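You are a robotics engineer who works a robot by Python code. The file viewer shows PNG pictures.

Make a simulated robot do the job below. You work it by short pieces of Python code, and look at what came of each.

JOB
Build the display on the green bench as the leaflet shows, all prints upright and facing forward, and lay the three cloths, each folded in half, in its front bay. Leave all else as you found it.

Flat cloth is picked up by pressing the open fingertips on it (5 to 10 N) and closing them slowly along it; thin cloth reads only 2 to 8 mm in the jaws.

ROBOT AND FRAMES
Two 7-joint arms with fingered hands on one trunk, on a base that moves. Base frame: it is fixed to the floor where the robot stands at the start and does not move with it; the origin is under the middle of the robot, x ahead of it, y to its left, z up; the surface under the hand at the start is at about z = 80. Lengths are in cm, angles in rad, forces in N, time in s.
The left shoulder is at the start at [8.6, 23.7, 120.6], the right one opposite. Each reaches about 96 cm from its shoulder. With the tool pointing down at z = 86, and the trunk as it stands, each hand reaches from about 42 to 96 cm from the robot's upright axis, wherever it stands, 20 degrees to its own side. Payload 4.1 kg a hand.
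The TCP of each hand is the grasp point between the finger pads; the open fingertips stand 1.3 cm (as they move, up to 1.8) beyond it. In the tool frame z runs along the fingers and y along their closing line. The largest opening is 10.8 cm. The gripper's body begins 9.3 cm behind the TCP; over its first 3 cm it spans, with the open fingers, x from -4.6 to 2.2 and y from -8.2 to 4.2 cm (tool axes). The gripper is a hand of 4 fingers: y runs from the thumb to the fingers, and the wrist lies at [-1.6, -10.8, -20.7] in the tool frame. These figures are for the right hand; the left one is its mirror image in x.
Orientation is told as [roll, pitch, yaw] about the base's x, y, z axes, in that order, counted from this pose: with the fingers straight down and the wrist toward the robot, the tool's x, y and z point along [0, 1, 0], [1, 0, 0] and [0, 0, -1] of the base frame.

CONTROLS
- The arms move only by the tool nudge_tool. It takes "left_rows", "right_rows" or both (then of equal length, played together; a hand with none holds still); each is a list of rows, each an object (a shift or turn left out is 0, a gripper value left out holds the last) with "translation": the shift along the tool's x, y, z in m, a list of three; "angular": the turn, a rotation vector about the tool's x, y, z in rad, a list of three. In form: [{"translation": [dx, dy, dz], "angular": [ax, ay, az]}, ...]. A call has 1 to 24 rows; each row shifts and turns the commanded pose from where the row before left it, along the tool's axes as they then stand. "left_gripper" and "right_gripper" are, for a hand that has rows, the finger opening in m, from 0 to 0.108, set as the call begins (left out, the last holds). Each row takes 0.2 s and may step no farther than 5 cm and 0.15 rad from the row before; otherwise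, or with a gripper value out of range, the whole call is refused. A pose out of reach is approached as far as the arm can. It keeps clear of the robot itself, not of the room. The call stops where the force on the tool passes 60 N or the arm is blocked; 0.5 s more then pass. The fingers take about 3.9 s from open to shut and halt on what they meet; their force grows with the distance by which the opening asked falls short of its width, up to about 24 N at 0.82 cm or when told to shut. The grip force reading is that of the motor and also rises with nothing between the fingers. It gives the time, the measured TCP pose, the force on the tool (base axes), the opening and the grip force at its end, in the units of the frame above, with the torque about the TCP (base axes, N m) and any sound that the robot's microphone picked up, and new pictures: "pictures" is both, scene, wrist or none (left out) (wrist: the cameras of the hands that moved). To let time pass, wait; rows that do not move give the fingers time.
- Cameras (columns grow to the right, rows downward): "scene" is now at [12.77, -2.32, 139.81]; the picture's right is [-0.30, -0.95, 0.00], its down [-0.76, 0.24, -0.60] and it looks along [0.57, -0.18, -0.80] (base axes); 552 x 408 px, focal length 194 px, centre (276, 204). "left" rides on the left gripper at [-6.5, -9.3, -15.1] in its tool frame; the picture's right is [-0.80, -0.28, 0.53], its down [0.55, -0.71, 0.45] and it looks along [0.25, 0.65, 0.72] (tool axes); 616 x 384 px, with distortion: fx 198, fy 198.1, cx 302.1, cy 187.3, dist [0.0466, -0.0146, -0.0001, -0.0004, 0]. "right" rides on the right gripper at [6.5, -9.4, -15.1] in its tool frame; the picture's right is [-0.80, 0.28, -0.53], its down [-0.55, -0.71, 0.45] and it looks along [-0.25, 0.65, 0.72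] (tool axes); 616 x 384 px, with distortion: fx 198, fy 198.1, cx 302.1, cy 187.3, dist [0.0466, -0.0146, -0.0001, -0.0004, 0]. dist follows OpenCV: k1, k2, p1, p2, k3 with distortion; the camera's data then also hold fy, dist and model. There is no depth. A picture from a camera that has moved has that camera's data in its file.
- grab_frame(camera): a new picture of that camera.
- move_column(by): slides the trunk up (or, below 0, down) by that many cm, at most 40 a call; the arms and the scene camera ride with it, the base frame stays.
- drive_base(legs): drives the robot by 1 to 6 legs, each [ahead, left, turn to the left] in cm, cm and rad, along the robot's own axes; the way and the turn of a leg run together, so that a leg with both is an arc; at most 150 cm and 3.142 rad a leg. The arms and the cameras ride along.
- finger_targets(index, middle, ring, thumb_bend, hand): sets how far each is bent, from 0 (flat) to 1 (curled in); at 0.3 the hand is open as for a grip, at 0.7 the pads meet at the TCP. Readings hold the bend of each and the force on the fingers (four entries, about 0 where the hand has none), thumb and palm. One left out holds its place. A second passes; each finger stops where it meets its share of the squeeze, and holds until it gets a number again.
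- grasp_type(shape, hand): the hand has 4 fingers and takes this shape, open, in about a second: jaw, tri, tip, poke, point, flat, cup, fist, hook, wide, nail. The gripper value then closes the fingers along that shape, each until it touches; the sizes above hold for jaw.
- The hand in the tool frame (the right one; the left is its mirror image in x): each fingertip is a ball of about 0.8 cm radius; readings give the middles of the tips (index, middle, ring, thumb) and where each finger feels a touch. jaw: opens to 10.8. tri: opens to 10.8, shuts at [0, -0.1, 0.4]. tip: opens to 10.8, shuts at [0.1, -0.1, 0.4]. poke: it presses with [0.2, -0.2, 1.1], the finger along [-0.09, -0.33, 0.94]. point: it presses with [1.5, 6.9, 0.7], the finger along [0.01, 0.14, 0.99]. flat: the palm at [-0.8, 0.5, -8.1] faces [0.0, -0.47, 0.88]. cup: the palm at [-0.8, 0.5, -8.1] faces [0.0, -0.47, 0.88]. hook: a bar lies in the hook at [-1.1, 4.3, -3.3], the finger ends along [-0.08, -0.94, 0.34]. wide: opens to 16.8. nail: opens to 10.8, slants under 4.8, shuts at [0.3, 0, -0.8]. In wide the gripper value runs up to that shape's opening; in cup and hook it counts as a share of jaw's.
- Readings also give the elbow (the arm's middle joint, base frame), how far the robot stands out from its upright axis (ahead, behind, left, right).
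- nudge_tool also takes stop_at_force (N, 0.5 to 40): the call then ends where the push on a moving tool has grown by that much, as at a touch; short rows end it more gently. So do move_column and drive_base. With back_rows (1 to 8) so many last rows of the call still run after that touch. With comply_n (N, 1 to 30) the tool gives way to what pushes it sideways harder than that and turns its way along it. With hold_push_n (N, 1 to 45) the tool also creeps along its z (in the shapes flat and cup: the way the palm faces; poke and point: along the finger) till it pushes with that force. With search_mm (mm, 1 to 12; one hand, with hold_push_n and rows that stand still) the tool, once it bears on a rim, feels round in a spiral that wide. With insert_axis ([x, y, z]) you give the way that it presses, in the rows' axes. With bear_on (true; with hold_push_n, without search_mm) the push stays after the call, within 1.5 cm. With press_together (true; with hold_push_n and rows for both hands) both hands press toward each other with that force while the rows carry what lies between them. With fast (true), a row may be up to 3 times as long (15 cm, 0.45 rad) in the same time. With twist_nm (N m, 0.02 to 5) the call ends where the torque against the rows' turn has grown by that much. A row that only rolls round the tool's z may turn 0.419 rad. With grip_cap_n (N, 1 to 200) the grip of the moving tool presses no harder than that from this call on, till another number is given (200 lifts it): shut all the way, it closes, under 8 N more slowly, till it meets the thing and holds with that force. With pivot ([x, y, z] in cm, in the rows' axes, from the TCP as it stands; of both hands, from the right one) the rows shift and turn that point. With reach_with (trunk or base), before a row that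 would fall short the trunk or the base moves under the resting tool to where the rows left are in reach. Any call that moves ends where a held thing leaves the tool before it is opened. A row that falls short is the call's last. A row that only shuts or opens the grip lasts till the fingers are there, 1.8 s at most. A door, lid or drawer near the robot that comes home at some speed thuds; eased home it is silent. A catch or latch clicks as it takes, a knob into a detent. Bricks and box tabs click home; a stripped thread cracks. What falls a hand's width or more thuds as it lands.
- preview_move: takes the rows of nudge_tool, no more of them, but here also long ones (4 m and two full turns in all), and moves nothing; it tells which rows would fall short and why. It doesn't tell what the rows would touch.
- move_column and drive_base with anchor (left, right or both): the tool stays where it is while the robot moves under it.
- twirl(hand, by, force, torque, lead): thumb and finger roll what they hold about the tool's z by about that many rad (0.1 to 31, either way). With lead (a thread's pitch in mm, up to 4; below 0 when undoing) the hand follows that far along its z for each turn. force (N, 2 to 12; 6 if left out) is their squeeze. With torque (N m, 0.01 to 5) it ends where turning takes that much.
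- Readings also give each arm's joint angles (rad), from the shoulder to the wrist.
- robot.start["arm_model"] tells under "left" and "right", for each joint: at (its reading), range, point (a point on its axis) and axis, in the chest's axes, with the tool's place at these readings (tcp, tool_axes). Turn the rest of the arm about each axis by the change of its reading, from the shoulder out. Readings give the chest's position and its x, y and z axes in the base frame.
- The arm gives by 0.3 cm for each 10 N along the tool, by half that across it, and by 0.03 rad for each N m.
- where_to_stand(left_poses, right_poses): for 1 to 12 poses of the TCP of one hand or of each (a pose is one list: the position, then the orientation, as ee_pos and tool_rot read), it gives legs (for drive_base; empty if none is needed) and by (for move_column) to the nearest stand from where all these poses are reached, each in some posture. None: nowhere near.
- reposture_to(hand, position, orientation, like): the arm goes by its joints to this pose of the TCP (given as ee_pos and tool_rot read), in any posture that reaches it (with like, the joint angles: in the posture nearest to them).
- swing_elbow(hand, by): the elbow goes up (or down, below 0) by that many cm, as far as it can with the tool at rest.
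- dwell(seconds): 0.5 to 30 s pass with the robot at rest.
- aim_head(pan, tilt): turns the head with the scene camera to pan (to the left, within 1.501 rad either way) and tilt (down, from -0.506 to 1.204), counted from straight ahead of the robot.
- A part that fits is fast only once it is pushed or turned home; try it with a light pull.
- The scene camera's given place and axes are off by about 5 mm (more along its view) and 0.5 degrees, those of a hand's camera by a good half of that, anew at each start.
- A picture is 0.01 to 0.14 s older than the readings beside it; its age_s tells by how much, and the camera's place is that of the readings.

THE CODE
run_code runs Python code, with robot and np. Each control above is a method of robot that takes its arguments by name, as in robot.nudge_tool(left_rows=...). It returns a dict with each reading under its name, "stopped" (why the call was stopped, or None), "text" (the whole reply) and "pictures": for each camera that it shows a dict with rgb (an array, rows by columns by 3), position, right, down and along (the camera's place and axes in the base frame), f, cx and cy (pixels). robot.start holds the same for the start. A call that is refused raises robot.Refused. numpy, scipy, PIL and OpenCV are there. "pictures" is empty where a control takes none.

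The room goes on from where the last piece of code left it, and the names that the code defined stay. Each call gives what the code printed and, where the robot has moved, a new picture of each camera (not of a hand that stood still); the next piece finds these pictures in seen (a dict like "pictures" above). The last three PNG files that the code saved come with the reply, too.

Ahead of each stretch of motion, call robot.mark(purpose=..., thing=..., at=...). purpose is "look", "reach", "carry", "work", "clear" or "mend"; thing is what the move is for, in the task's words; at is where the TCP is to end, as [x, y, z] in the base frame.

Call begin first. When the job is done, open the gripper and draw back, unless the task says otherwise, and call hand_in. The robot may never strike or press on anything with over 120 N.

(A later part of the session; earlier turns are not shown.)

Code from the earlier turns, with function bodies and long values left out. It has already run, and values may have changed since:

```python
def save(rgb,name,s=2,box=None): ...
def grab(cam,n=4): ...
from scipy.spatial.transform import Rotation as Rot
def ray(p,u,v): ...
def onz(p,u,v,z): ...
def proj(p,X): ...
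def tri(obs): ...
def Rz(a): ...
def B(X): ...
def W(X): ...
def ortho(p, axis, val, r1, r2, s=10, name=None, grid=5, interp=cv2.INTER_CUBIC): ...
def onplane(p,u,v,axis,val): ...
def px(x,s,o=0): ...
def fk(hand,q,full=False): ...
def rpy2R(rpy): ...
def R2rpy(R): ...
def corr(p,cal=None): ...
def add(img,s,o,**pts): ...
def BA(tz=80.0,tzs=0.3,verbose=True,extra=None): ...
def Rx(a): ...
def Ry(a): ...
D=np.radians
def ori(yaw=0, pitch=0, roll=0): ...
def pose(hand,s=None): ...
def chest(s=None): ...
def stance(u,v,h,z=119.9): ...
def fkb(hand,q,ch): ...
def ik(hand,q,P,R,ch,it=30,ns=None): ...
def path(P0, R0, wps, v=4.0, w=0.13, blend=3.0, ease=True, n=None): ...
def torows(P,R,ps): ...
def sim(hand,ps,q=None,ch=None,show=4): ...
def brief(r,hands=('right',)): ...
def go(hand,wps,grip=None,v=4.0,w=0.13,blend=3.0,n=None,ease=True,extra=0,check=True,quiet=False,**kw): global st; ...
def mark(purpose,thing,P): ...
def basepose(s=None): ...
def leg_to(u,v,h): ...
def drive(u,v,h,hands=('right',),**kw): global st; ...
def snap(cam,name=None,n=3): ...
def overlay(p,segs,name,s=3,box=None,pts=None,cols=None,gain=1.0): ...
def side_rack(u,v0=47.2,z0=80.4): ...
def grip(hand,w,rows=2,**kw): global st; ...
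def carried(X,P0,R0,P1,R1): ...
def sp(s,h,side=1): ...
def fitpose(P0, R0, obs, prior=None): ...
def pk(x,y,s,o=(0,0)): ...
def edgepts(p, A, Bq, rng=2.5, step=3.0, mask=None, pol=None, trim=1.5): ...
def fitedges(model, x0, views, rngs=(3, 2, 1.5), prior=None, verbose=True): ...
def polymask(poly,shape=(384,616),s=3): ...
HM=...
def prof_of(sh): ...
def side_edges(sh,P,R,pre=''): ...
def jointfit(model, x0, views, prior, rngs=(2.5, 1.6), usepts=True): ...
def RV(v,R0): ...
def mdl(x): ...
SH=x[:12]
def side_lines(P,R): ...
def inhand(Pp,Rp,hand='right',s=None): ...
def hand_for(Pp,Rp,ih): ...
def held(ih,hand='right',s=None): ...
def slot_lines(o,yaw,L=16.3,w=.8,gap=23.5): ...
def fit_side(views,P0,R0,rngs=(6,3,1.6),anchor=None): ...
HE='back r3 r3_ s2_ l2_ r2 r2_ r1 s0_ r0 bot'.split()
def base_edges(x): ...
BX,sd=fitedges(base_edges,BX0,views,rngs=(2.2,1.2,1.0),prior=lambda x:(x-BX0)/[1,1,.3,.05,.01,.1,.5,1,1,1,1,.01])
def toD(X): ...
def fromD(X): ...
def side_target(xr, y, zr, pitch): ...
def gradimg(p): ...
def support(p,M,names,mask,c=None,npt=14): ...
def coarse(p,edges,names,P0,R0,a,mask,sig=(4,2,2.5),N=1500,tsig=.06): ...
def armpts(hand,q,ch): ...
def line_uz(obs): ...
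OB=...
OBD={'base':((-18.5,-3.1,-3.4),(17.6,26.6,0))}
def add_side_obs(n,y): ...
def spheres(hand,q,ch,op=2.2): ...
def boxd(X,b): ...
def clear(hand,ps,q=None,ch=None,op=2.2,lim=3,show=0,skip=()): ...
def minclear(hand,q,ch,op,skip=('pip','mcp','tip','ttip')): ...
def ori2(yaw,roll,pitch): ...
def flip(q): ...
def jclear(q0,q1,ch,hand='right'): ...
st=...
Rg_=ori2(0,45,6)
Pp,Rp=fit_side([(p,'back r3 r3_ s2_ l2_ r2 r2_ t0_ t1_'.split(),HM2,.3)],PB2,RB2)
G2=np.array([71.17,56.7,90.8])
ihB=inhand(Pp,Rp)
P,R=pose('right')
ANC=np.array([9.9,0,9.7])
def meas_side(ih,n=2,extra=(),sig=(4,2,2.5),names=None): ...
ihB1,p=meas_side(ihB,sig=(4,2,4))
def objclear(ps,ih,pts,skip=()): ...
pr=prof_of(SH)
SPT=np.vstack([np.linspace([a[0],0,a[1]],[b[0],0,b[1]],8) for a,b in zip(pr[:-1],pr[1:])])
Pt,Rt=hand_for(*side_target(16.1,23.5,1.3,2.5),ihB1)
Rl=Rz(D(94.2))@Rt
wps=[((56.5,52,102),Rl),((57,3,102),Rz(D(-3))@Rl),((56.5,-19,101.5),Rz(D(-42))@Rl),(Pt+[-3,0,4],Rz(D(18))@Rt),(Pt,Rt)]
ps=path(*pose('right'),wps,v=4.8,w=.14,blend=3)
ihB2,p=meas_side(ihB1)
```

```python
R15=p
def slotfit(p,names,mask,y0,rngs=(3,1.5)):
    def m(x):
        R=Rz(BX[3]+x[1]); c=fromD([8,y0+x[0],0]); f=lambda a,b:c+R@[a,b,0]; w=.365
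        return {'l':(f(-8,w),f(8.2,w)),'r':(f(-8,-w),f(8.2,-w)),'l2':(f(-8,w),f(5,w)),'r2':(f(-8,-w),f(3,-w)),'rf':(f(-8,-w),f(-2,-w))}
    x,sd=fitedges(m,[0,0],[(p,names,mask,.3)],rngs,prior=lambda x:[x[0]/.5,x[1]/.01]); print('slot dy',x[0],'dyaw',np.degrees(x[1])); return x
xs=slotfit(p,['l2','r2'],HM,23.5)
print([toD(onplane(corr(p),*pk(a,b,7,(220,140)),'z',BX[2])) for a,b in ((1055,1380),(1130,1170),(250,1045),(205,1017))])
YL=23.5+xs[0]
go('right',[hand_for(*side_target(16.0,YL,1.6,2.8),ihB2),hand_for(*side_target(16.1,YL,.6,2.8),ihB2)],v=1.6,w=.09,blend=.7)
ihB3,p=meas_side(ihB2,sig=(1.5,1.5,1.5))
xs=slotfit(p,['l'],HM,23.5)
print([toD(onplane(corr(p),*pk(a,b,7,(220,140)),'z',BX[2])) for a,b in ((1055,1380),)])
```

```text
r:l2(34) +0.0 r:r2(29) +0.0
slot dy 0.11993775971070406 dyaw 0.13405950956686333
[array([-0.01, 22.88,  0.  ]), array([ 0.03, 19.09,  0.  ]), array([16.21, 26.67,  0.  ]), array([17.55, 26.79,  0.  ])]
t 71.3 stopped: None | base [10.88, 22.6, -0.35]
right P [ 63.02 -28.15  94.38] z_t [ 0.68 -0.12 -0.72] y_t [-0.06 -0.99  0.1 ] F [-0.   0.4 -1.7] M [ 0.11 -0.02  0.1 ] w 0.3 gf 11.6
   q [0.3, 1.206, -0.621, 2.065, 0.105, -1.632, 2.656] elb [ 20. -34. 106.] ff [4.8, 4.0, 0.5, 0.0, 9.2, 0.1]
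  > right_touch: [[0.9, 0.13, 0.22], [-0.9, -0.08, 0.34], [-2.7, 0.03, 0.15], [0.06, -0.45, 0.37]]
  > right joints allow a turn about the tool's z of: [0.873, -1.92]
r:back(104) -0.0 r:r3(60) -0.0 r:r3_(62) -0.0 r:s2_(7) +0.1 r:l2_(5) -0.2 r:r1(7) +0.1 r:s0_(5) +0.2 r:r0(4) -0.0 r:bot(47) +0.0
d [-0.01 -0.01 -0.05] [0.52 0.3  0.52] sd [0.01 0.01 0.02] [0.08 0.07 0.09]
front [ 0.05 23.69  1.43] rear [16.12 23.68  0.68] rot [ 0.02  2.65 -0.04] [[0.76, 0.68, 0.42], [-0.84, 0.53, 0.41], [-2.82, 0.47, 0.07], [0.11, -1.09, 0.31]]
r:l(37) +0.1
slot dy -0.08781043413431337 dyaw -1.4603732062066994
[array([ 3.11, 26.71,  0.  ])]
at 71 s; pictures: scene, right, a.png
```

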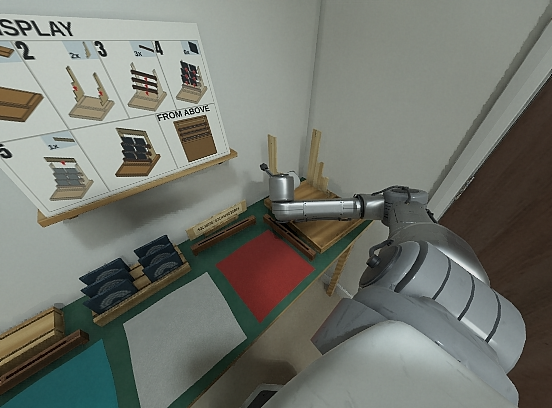

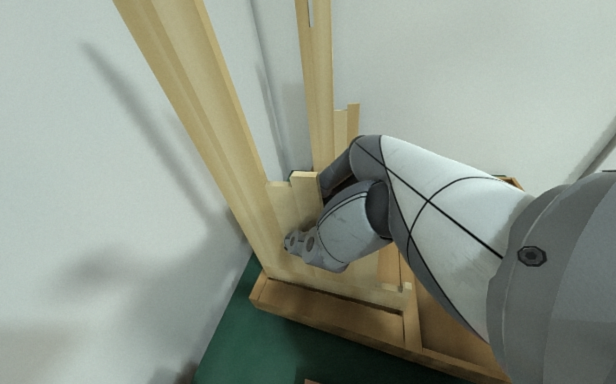

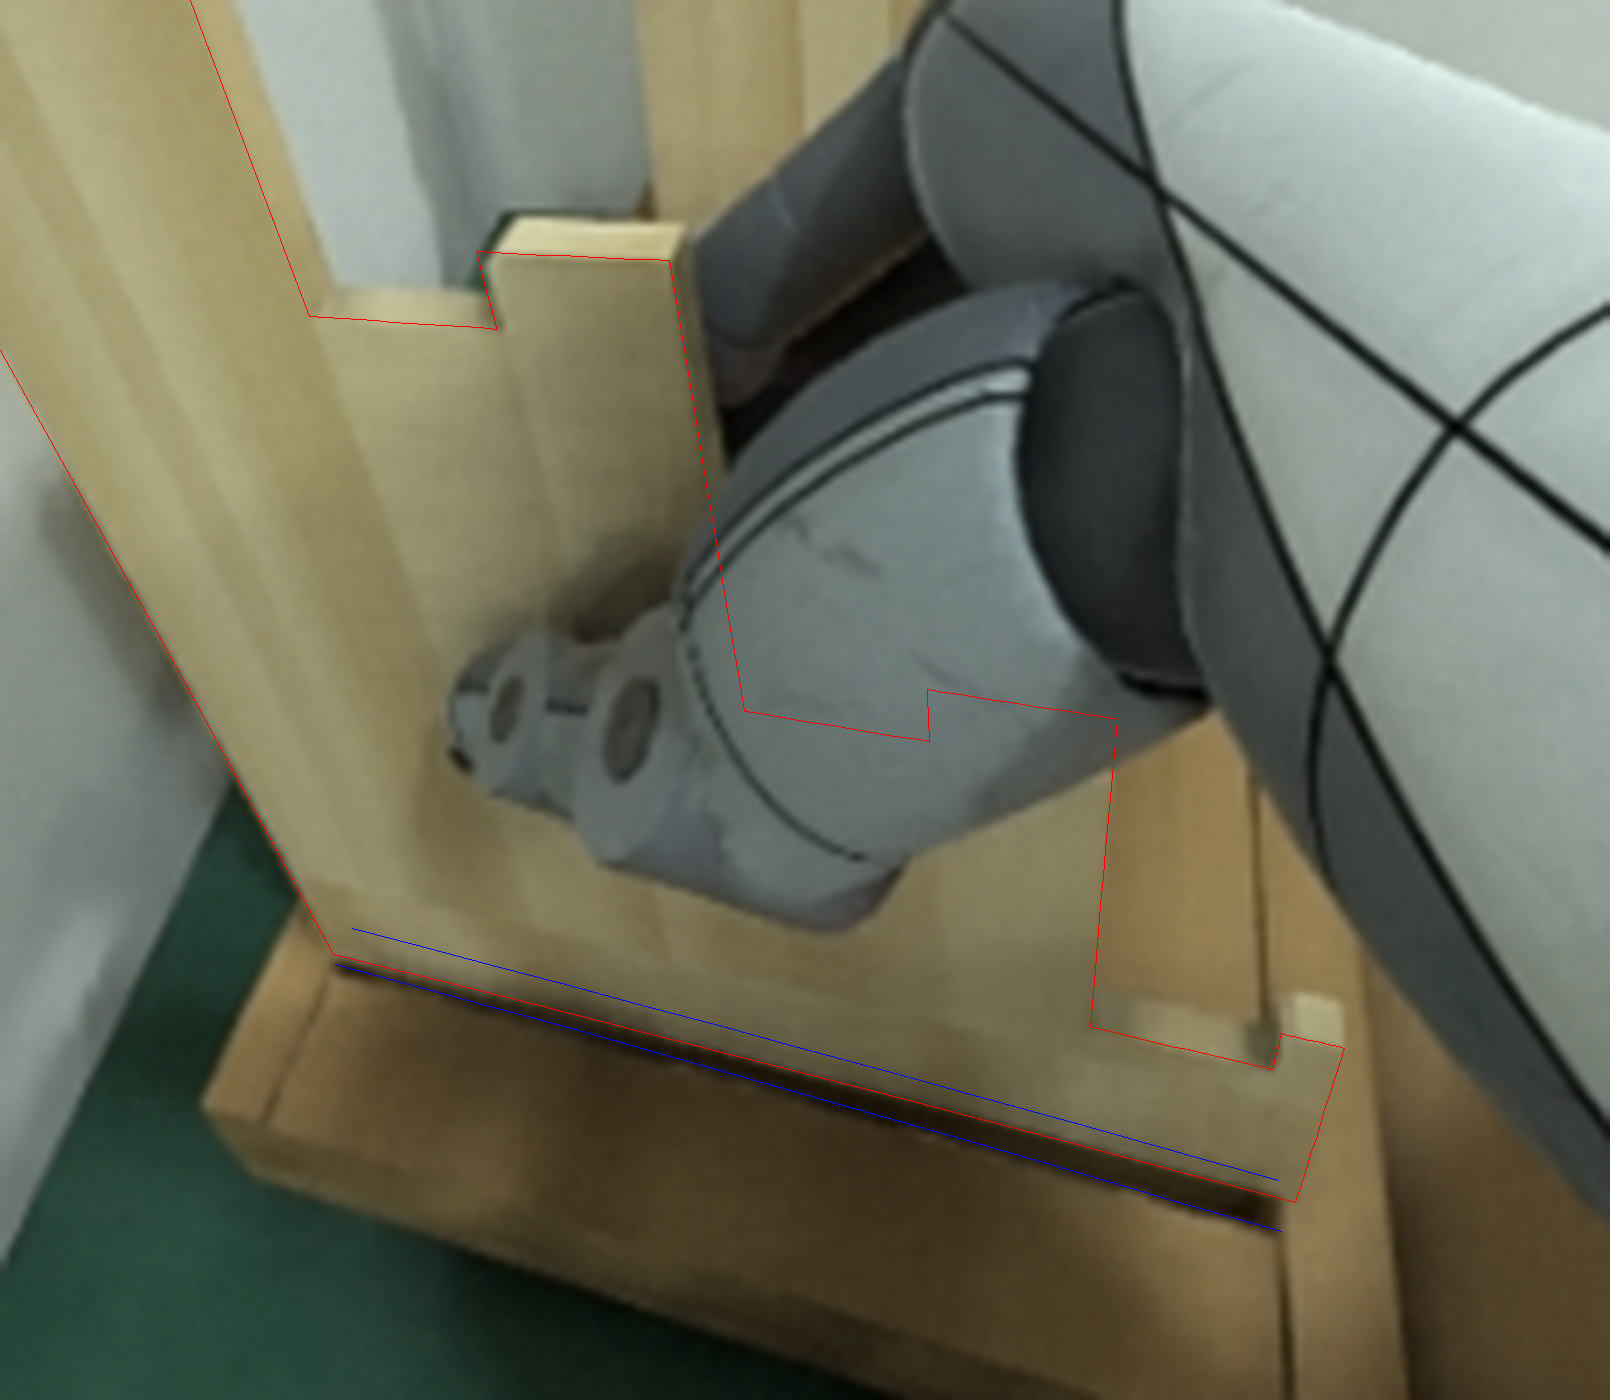

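```python
for pol in (1,-1): xs=slotfit(p,[('l',pol)],HM,23.62,rngs=(1.5,1.0))
print([toD(onplane(corr(p),*pk(a,b,7,(220,140)),'z',BX[2])) for a,b in ((1290,1380),(1283,1260),(272,1118),(315,1010))])
YL=23.63
go('right',[hand_for(*side_target(16.08,YL,0.2,3),ihB3),hand_for(*side_target(16.08,YL,-.45,3),ihB3)],v=.3,w=.02,blend=0,ease=False)
ihB4,p=meas_side(ihB3,sig=(1.5,1.5,1.5))
```

```text
slot dy 0.0 dyaw 0.0
r:l(46) +0.0
slot dy -0.022023737091217924 dyaw 0.3017766349446836
[array([ 0.01, 25.77,  0.  ]), array([ 0.01, 24.25,  0.  ]), array([16.2 , 26.63,  0.  ]), array([16.31, 24.74,  0.  ])]
t 72.6 stopped: None | base [10.88, 22.6, -0.35]
right P [ 63.03 -28.18  93.26] z_t [ 0.68 -0.12 -0.72] y_t [-0.06 -0.99  0.1 ] F [-2.4 -1.8  0. ] M [ 0.47 -0.04  0.44] w 0.37 gf 11.5
   q [0.29, 1.192, -0.63, 2.047, 0.084, -1.616, 2.663] elb [ 20. -33. 106.] ff [4.7, 4.0, 0.9, 0.1, 9.5, 0.0]
  > right_touch: [[0.89, 0.15, 0.29], [-1.02, -0.02, 0.29], [-2.75, -0.13, 0.08], [0.02, -0.51, 0.24]]
  > right joints allow a turn about the tool's z of: [0.873, -1.92]
r:back(101) -0.0 r:r3(63) -0.1 r:r3_(62) -0.0 r:s2_(7) +0.1 r:l2_(5) -0.3 r:r1(9) +0.0 r:s0_(6) +0.1 r:r0(2) -0.2 r:bot(44) +0.1
d [-0.07  0.06 -0.03] [-0.56 -0.4   0.19] sd [0.01 0.01 0.02] [0.09 0.07 0.09]
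front [ 0.07 23.79  0.29] rear [16.14 23.52 -0.41] rot [-0.28  2.5  -0.96] [[0.76, 0.68, 0.42], [-0.98, 0.43, 0.38], [-2.82, 0.47, 0.07], [0.11, -1.09, 0.31]]
at 73 s; pictures: scene, right, a.png
```

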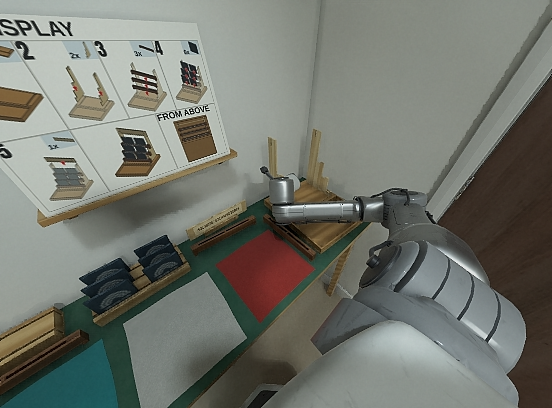

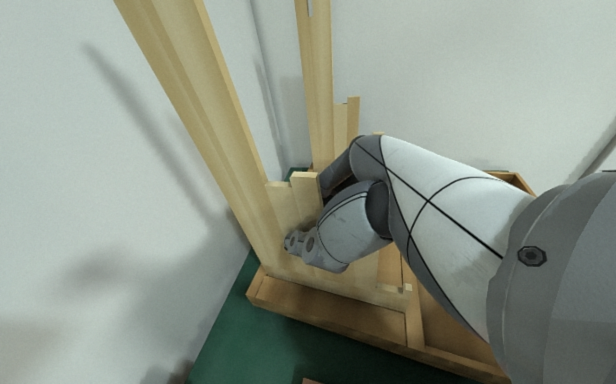

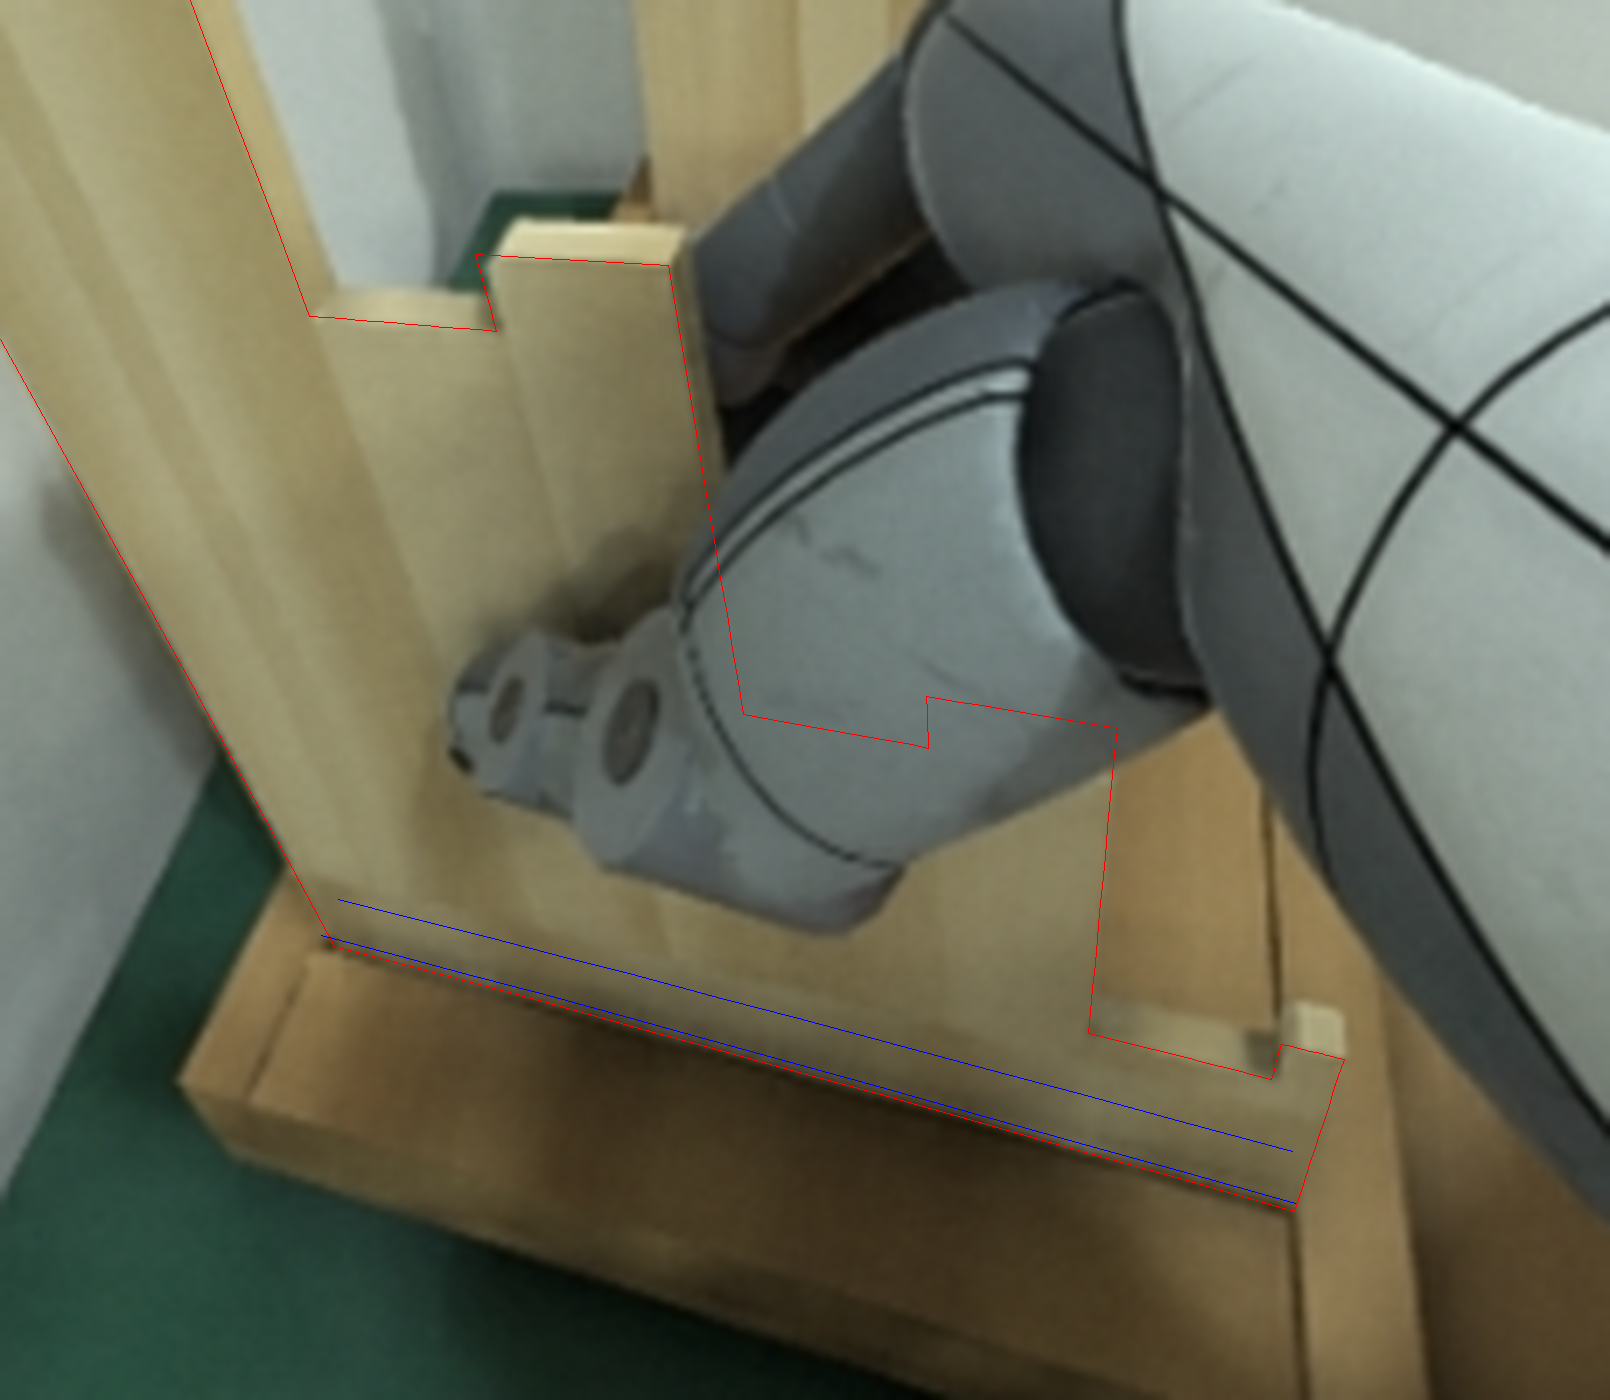

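```python
p=snap('right',None,6)
def zoom(p,box,name,s=20,gain=1.8): save(np.clip(255*(p['rgb']/255*gain)**.9,0,255),name,s,box)
zoom(p,(250,255,330,305),'a.png'); zoom(p,(350,280,430,330),'b.png')
print(st['right_fingertips'],st['right_touch'])
```

```text
[[0.76, 0.68, 0.42], [-0.98, 0.43, 0.38], [-2.82, 0.47, 0.07], [0.11, -1.09, 0.31]] [[0.89, 0.15, 0.29], [-1.02, -0.02, 0.29], [-2.75, -0.13, 0.08], [0.02, -0.51, 0.24]]
at 73 s; pictures: a.png, b.png
```

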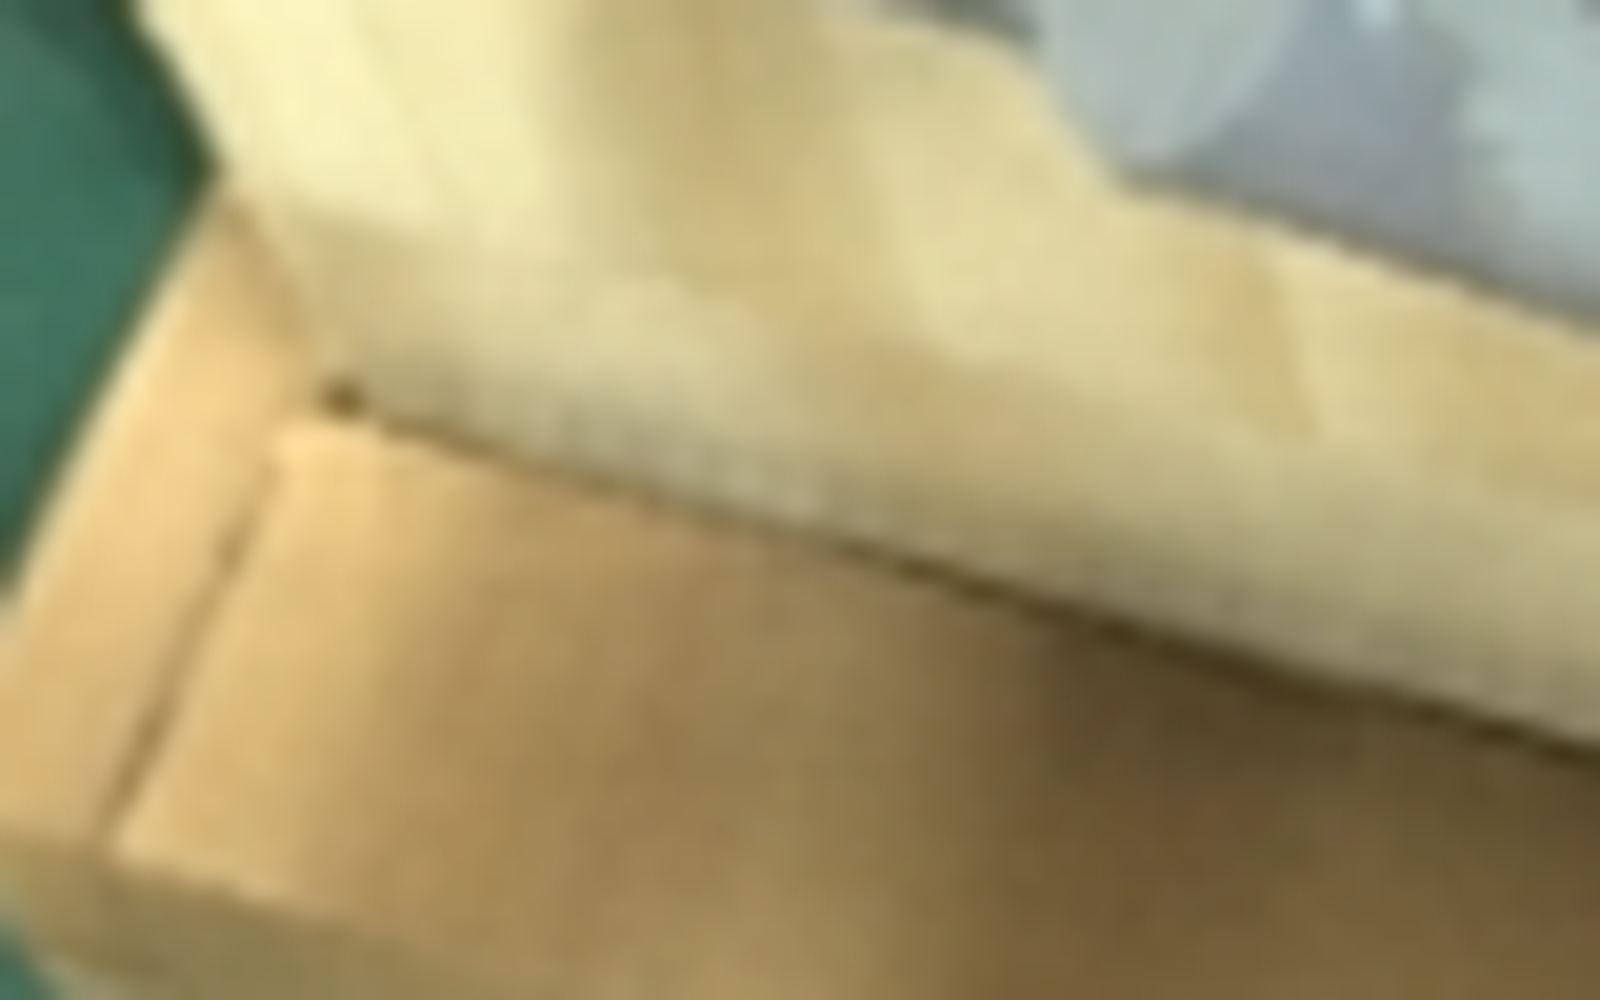

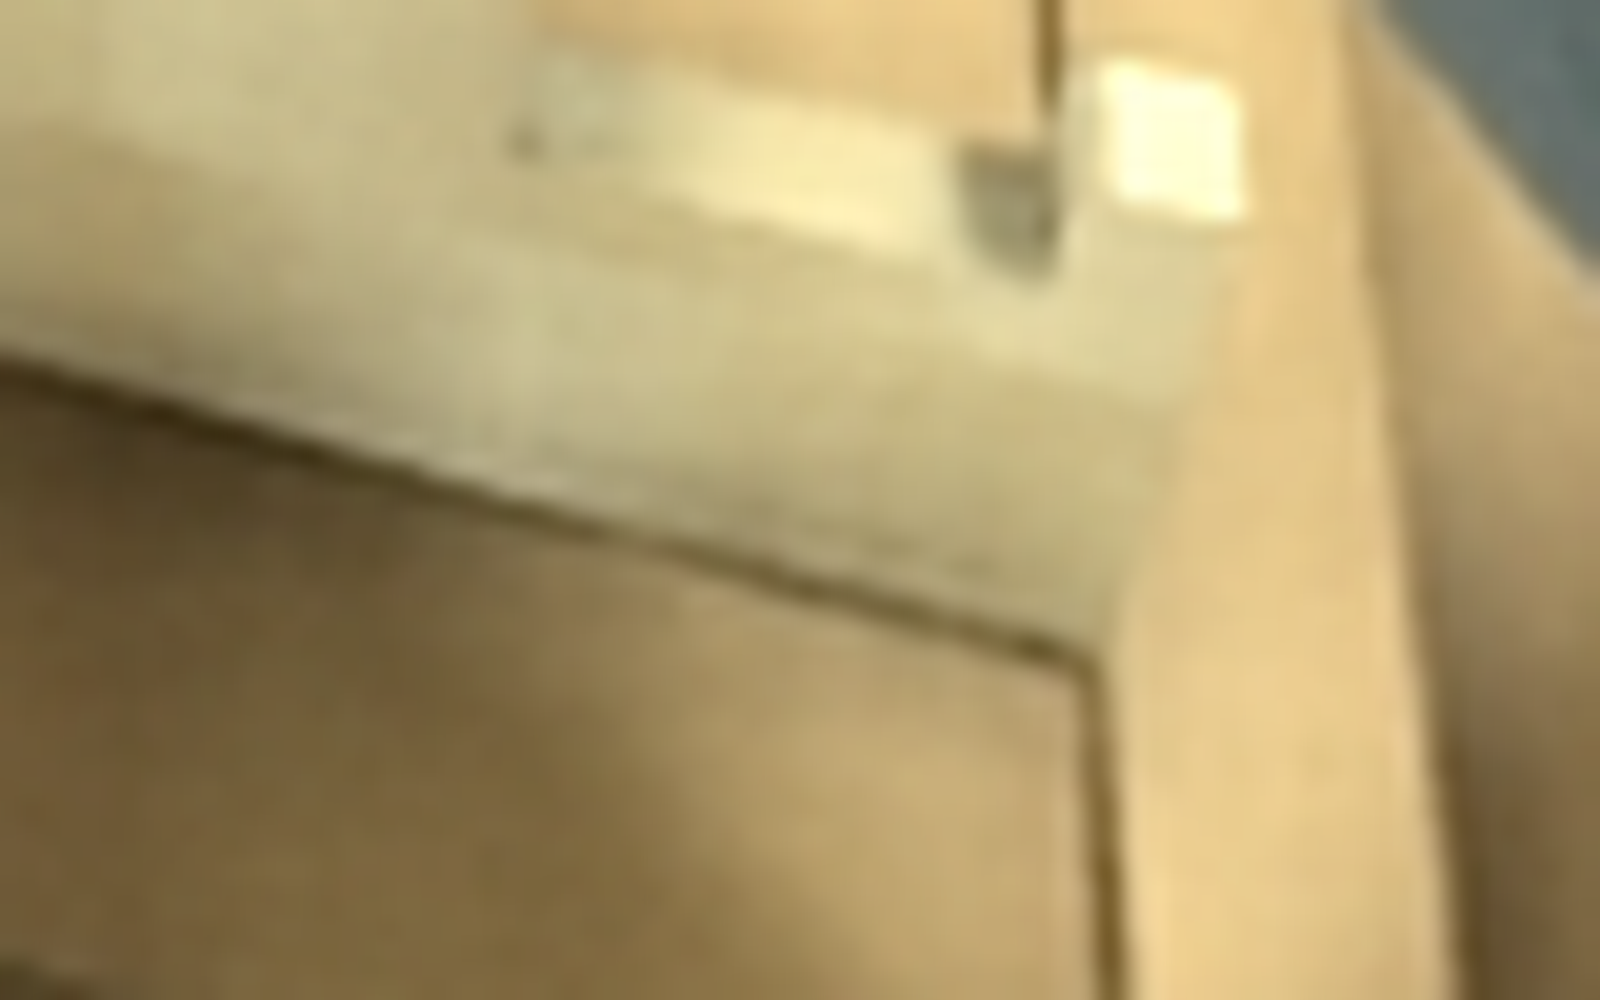

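```python
mark('work','second stepped side into its slot',pose('right')[0]-[0,0,1.8])
YL=23.6
wps=[hand_for(*side_target(16.2,YL,-0.7,2.5),ihB3),hand_for(*side_target(16.2,YL,-1.1,0.6),ihB3),hand_for(*side_target(16.2,YL,-2.8,0.2),ihB3)]
go('right',wps,v=.3,w=.015,blend=0,ease=False,stop_at_force=6)
ihB5,p=meas_side(ihB4,sig=(1.5,1.5,1.5),names=[n for n in HE if n!='bot'])
```

```text
t 73.8 stopped: stopped in row 4 (right hand): the force on the tool changed by as much as was asked; the commanded pose now lies on the row's line, as far along as the tool got | base [10.88, 22.6, -0.35]
right P [ 62.94 -28.26  92.91] z_t [ 0.7  -0.12 -0.71] y_t [-0.07 -0.99  0.1 ] F [-1.  -1.4 -1.9] M [ 0.27 -0.07  0.28] w 0.37 gf 12.0
   q [0.274, 1.187, -0.63, 2.042, 0.054, -1.599, 2.681] elb [ 19. -33. 106.] ff [4.8, 4.2, 1.1, 0.0, 9.9, 0.0]
  > right_touch: [[0.9, 0.11, 0.28], [-1.03, 0.01, 0.3], [-2.78, -0.18, 0.13], [0.02, -0.5, 0.22]]
  > right joints allow a turn about the tool's z of: [0.873, -1.92]
  > stopped in row 4 (right hand): the force on the tool changed by as much as was asked; the commanded pose now lies on the row's line, as far along as the tool got
r:back(103) -0.0 r:r3(64) -0.0 r:r3_(62) -0.0 r:s2_(6) +0.2 r:l2_(7) -0.3 r:r1(10) +0.1 r:s0_(6) +0.0 r:r0(3) +0.0
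d [ 0.04 -0.1  -0.1 ] [0.57 0.47 0.18] sd [0.01 0.01 0.02] [0.14 0.09 0.12]
front [-0.02 23.69  0.11] rear [16.05 23.53 -0.74] rot [-0.    3.05 -0.55] [[0.76, 0.68, 0.42], [-0.98, 0.43, 0.38], [-2.82, 0.47, 0.07], [0.11, -1.09, 0.31]]
at 74 s; pictures: scene, right, a.png
```

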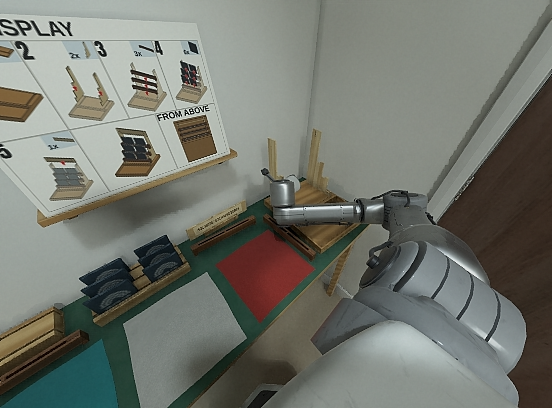

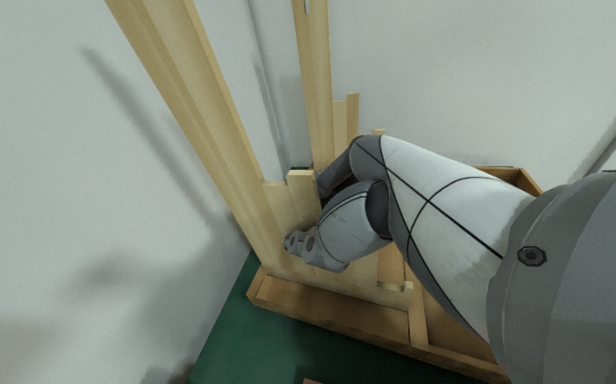

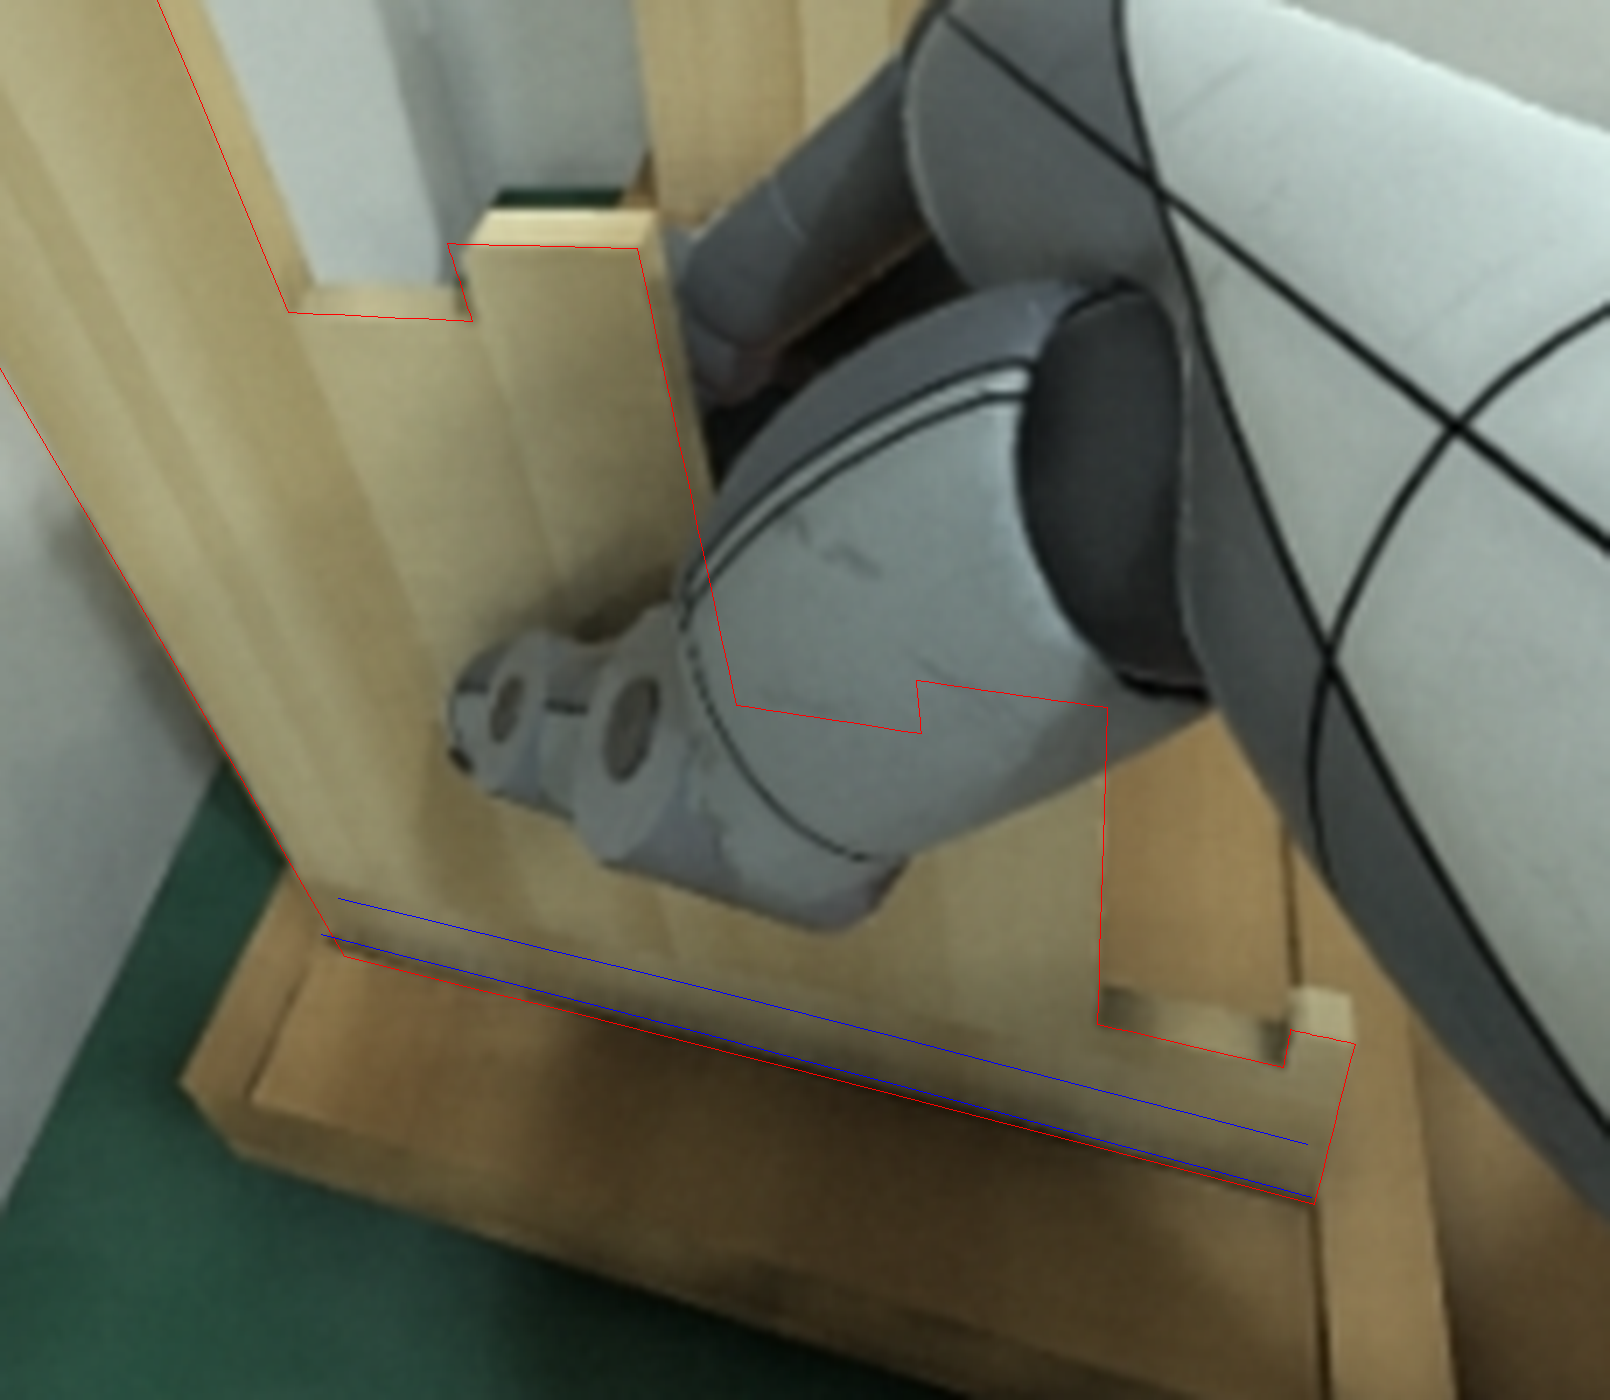

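```python
wps=[hand_for(*side_target(16.28,23.58,-0.68,3.05),ihB5),hand_for(*side_target(16.3,23.58,-0.9,1.8),ihB5),hand_for(*side_target(16.25,23.6,-1.3,0.4),ihB5),hand_for(*side_target(16.22,23.6,-2.8,0),ihB5)]
go('right',wps,v=.22,w=.015,blend=0,ease=False,stop_at_force=6)
ihB6,p=meas_side(ihB5,sig=(1.5,1.5,1.5),names=[n for n in HE if n!='bot'])
```

```text
t 75.4 stopped: stopped in row 5 (right hand): the force on the tool changed by as much as was asked; the commanded pose now lies on the row's line, as far along as the tool got | base [10.89, 22.6, -0.35]
right P [ 63.02 -28.21  92.77] z_t [ 0.72 -0.11 -0.68] y_t [-0.06 -0.99  0.1 ] F [0.8 0.3 1.9] M [0.3  0.2  0.06] w 0.41 gf 12.2
   q [0.227, 1.138, -0.571, 2.032, -0.012, -1.574, 2.648] elb [ 19. -33. 104.] ff [4.6, 4.1, 1.3, 0.1, 9.9, 0.1]
  > right_touch: [[0.88, 0.11, 0.35], [-0.9, -0.01, 0.36], [-2.75, -0.27, -0.03], [-0.05, -0.56, 0.26]]
  > right joints allow a turn about the tool's z of: [1.047, -2.094]
  > stopped in row 5 (right hand): the force on the tool changed by as much as was asked; the commanded pose now lies on the row's line, as far along as the tool got
r:back(107) +0.0 r:r3(64) -0.0 r:r3_(64) +0.0 r:s2_(7) +0.0 r:l2_(7) -0.1 r:r1(10) -0.0 r:s0_(6) +0.0 r:r0(3) +0.2
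d [ 0.03 -0.04 -0.01] [ 0.27  0.22 -0.17] sd [0.01 0.01 0.02] [0.14 0.1  0.11]
front [ 0.02 23.68  0.02] rear [16.09 23.62 -0.86] rot [-0.03  3.11 -0.19] [[0.76, 0.68, 0.42], [-0.98, 0.43, 0.38], [-2.82, 0.47, 0.07], [0.09, -1.1, 0.24]]
at 75 s; pictures: scene, a.png
```

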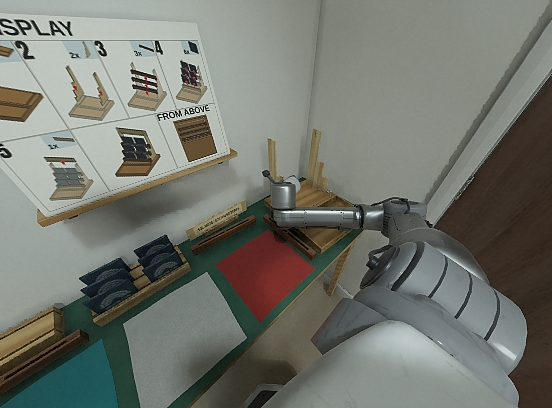

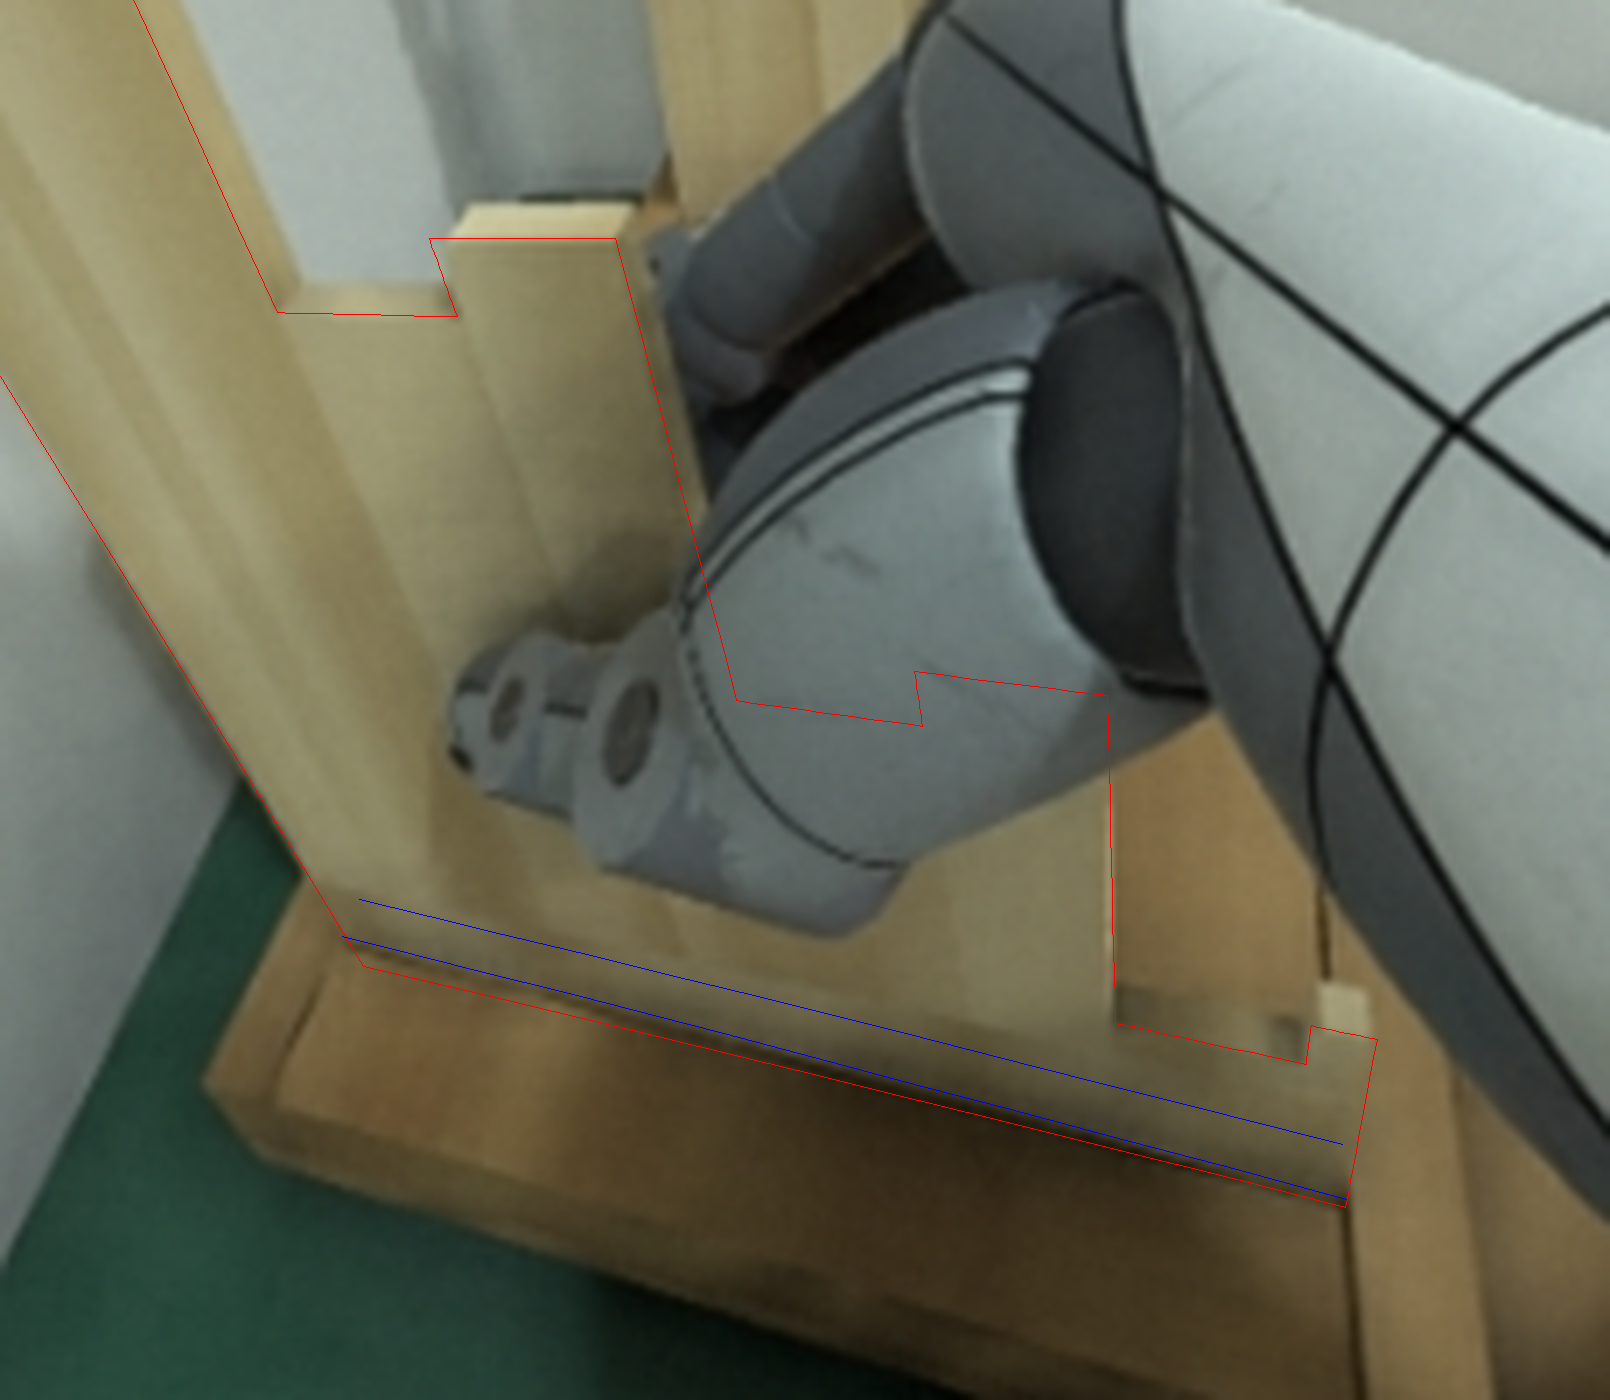

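```python
wps=[hand_for(*side_target(16.12,23.59,-0.5,3.0),ihB6),hand_for(*side_target(16.27,23.58,-0.3,1.8),ihB6)]
go('right',wps,v=.22,w=.015,blend=0,ease=False)
ihB7,p=meas_side(ihB6,sig=(1,1,1),names=[n for n in HE if n!='bot'])
p=snap('right',None,4); zoom(p,(360,275,440,325),'b.png')
```

```text
t 76.5 stopped: None | base [10.88, 22.6, -0.35]
right P [ 62.93 -28.29  93.15] z_t [ 0.74 -0.11 -0.67] y_t [-0.06 -0.99  0.1 ] F [ 0.6  0.1 -0.4] M [ 0.3   0.28 -0.08] w 0.33 gf 12.4
   q [0.201, 1.114, -0.531, 2.032, -0.045, -1.562, 2.632] elb [ 18. -32. 103.] ff [4.7, 3.9, 0.8, 0.0, 9.6, 0.0]
  > right_touch: [[0.9, 0.06, 0.3], [-0.87, -0.04, 0.37], [-2.7, -0.2, 0.02], [0.04, -0.51, 0.31]]
  > right joints allow a turn about the tool's z of: [1.047, -2.094]
r:back(104) -0.0 r:r3(62) -0.0 r:r3_(64) -0.1 r:s2_(7) +0.1 r:l2_(8) -0.1 r:r1(10) +0.1 r:s0_(5) +0.1 r:r0(4) -0.3
d [0.   0.01 0.08] [-0.42 -0.28 -0.42] sd [0.01 0.01 0.02] [0.14 0.1  0.11]
front [ 0.12 23.74  0.17] rear [16.2  23.56 -0.35] rot [ 0.37  1.83 -0.63] [[0.76, 0.68, 0.42], [-0.98, 0.43, 0.38], [-2.84, 0.44, 0.04], [0.13, -1.16, 0.24]]
at 76 s; pictures: scene, right, a.png, b.png
```

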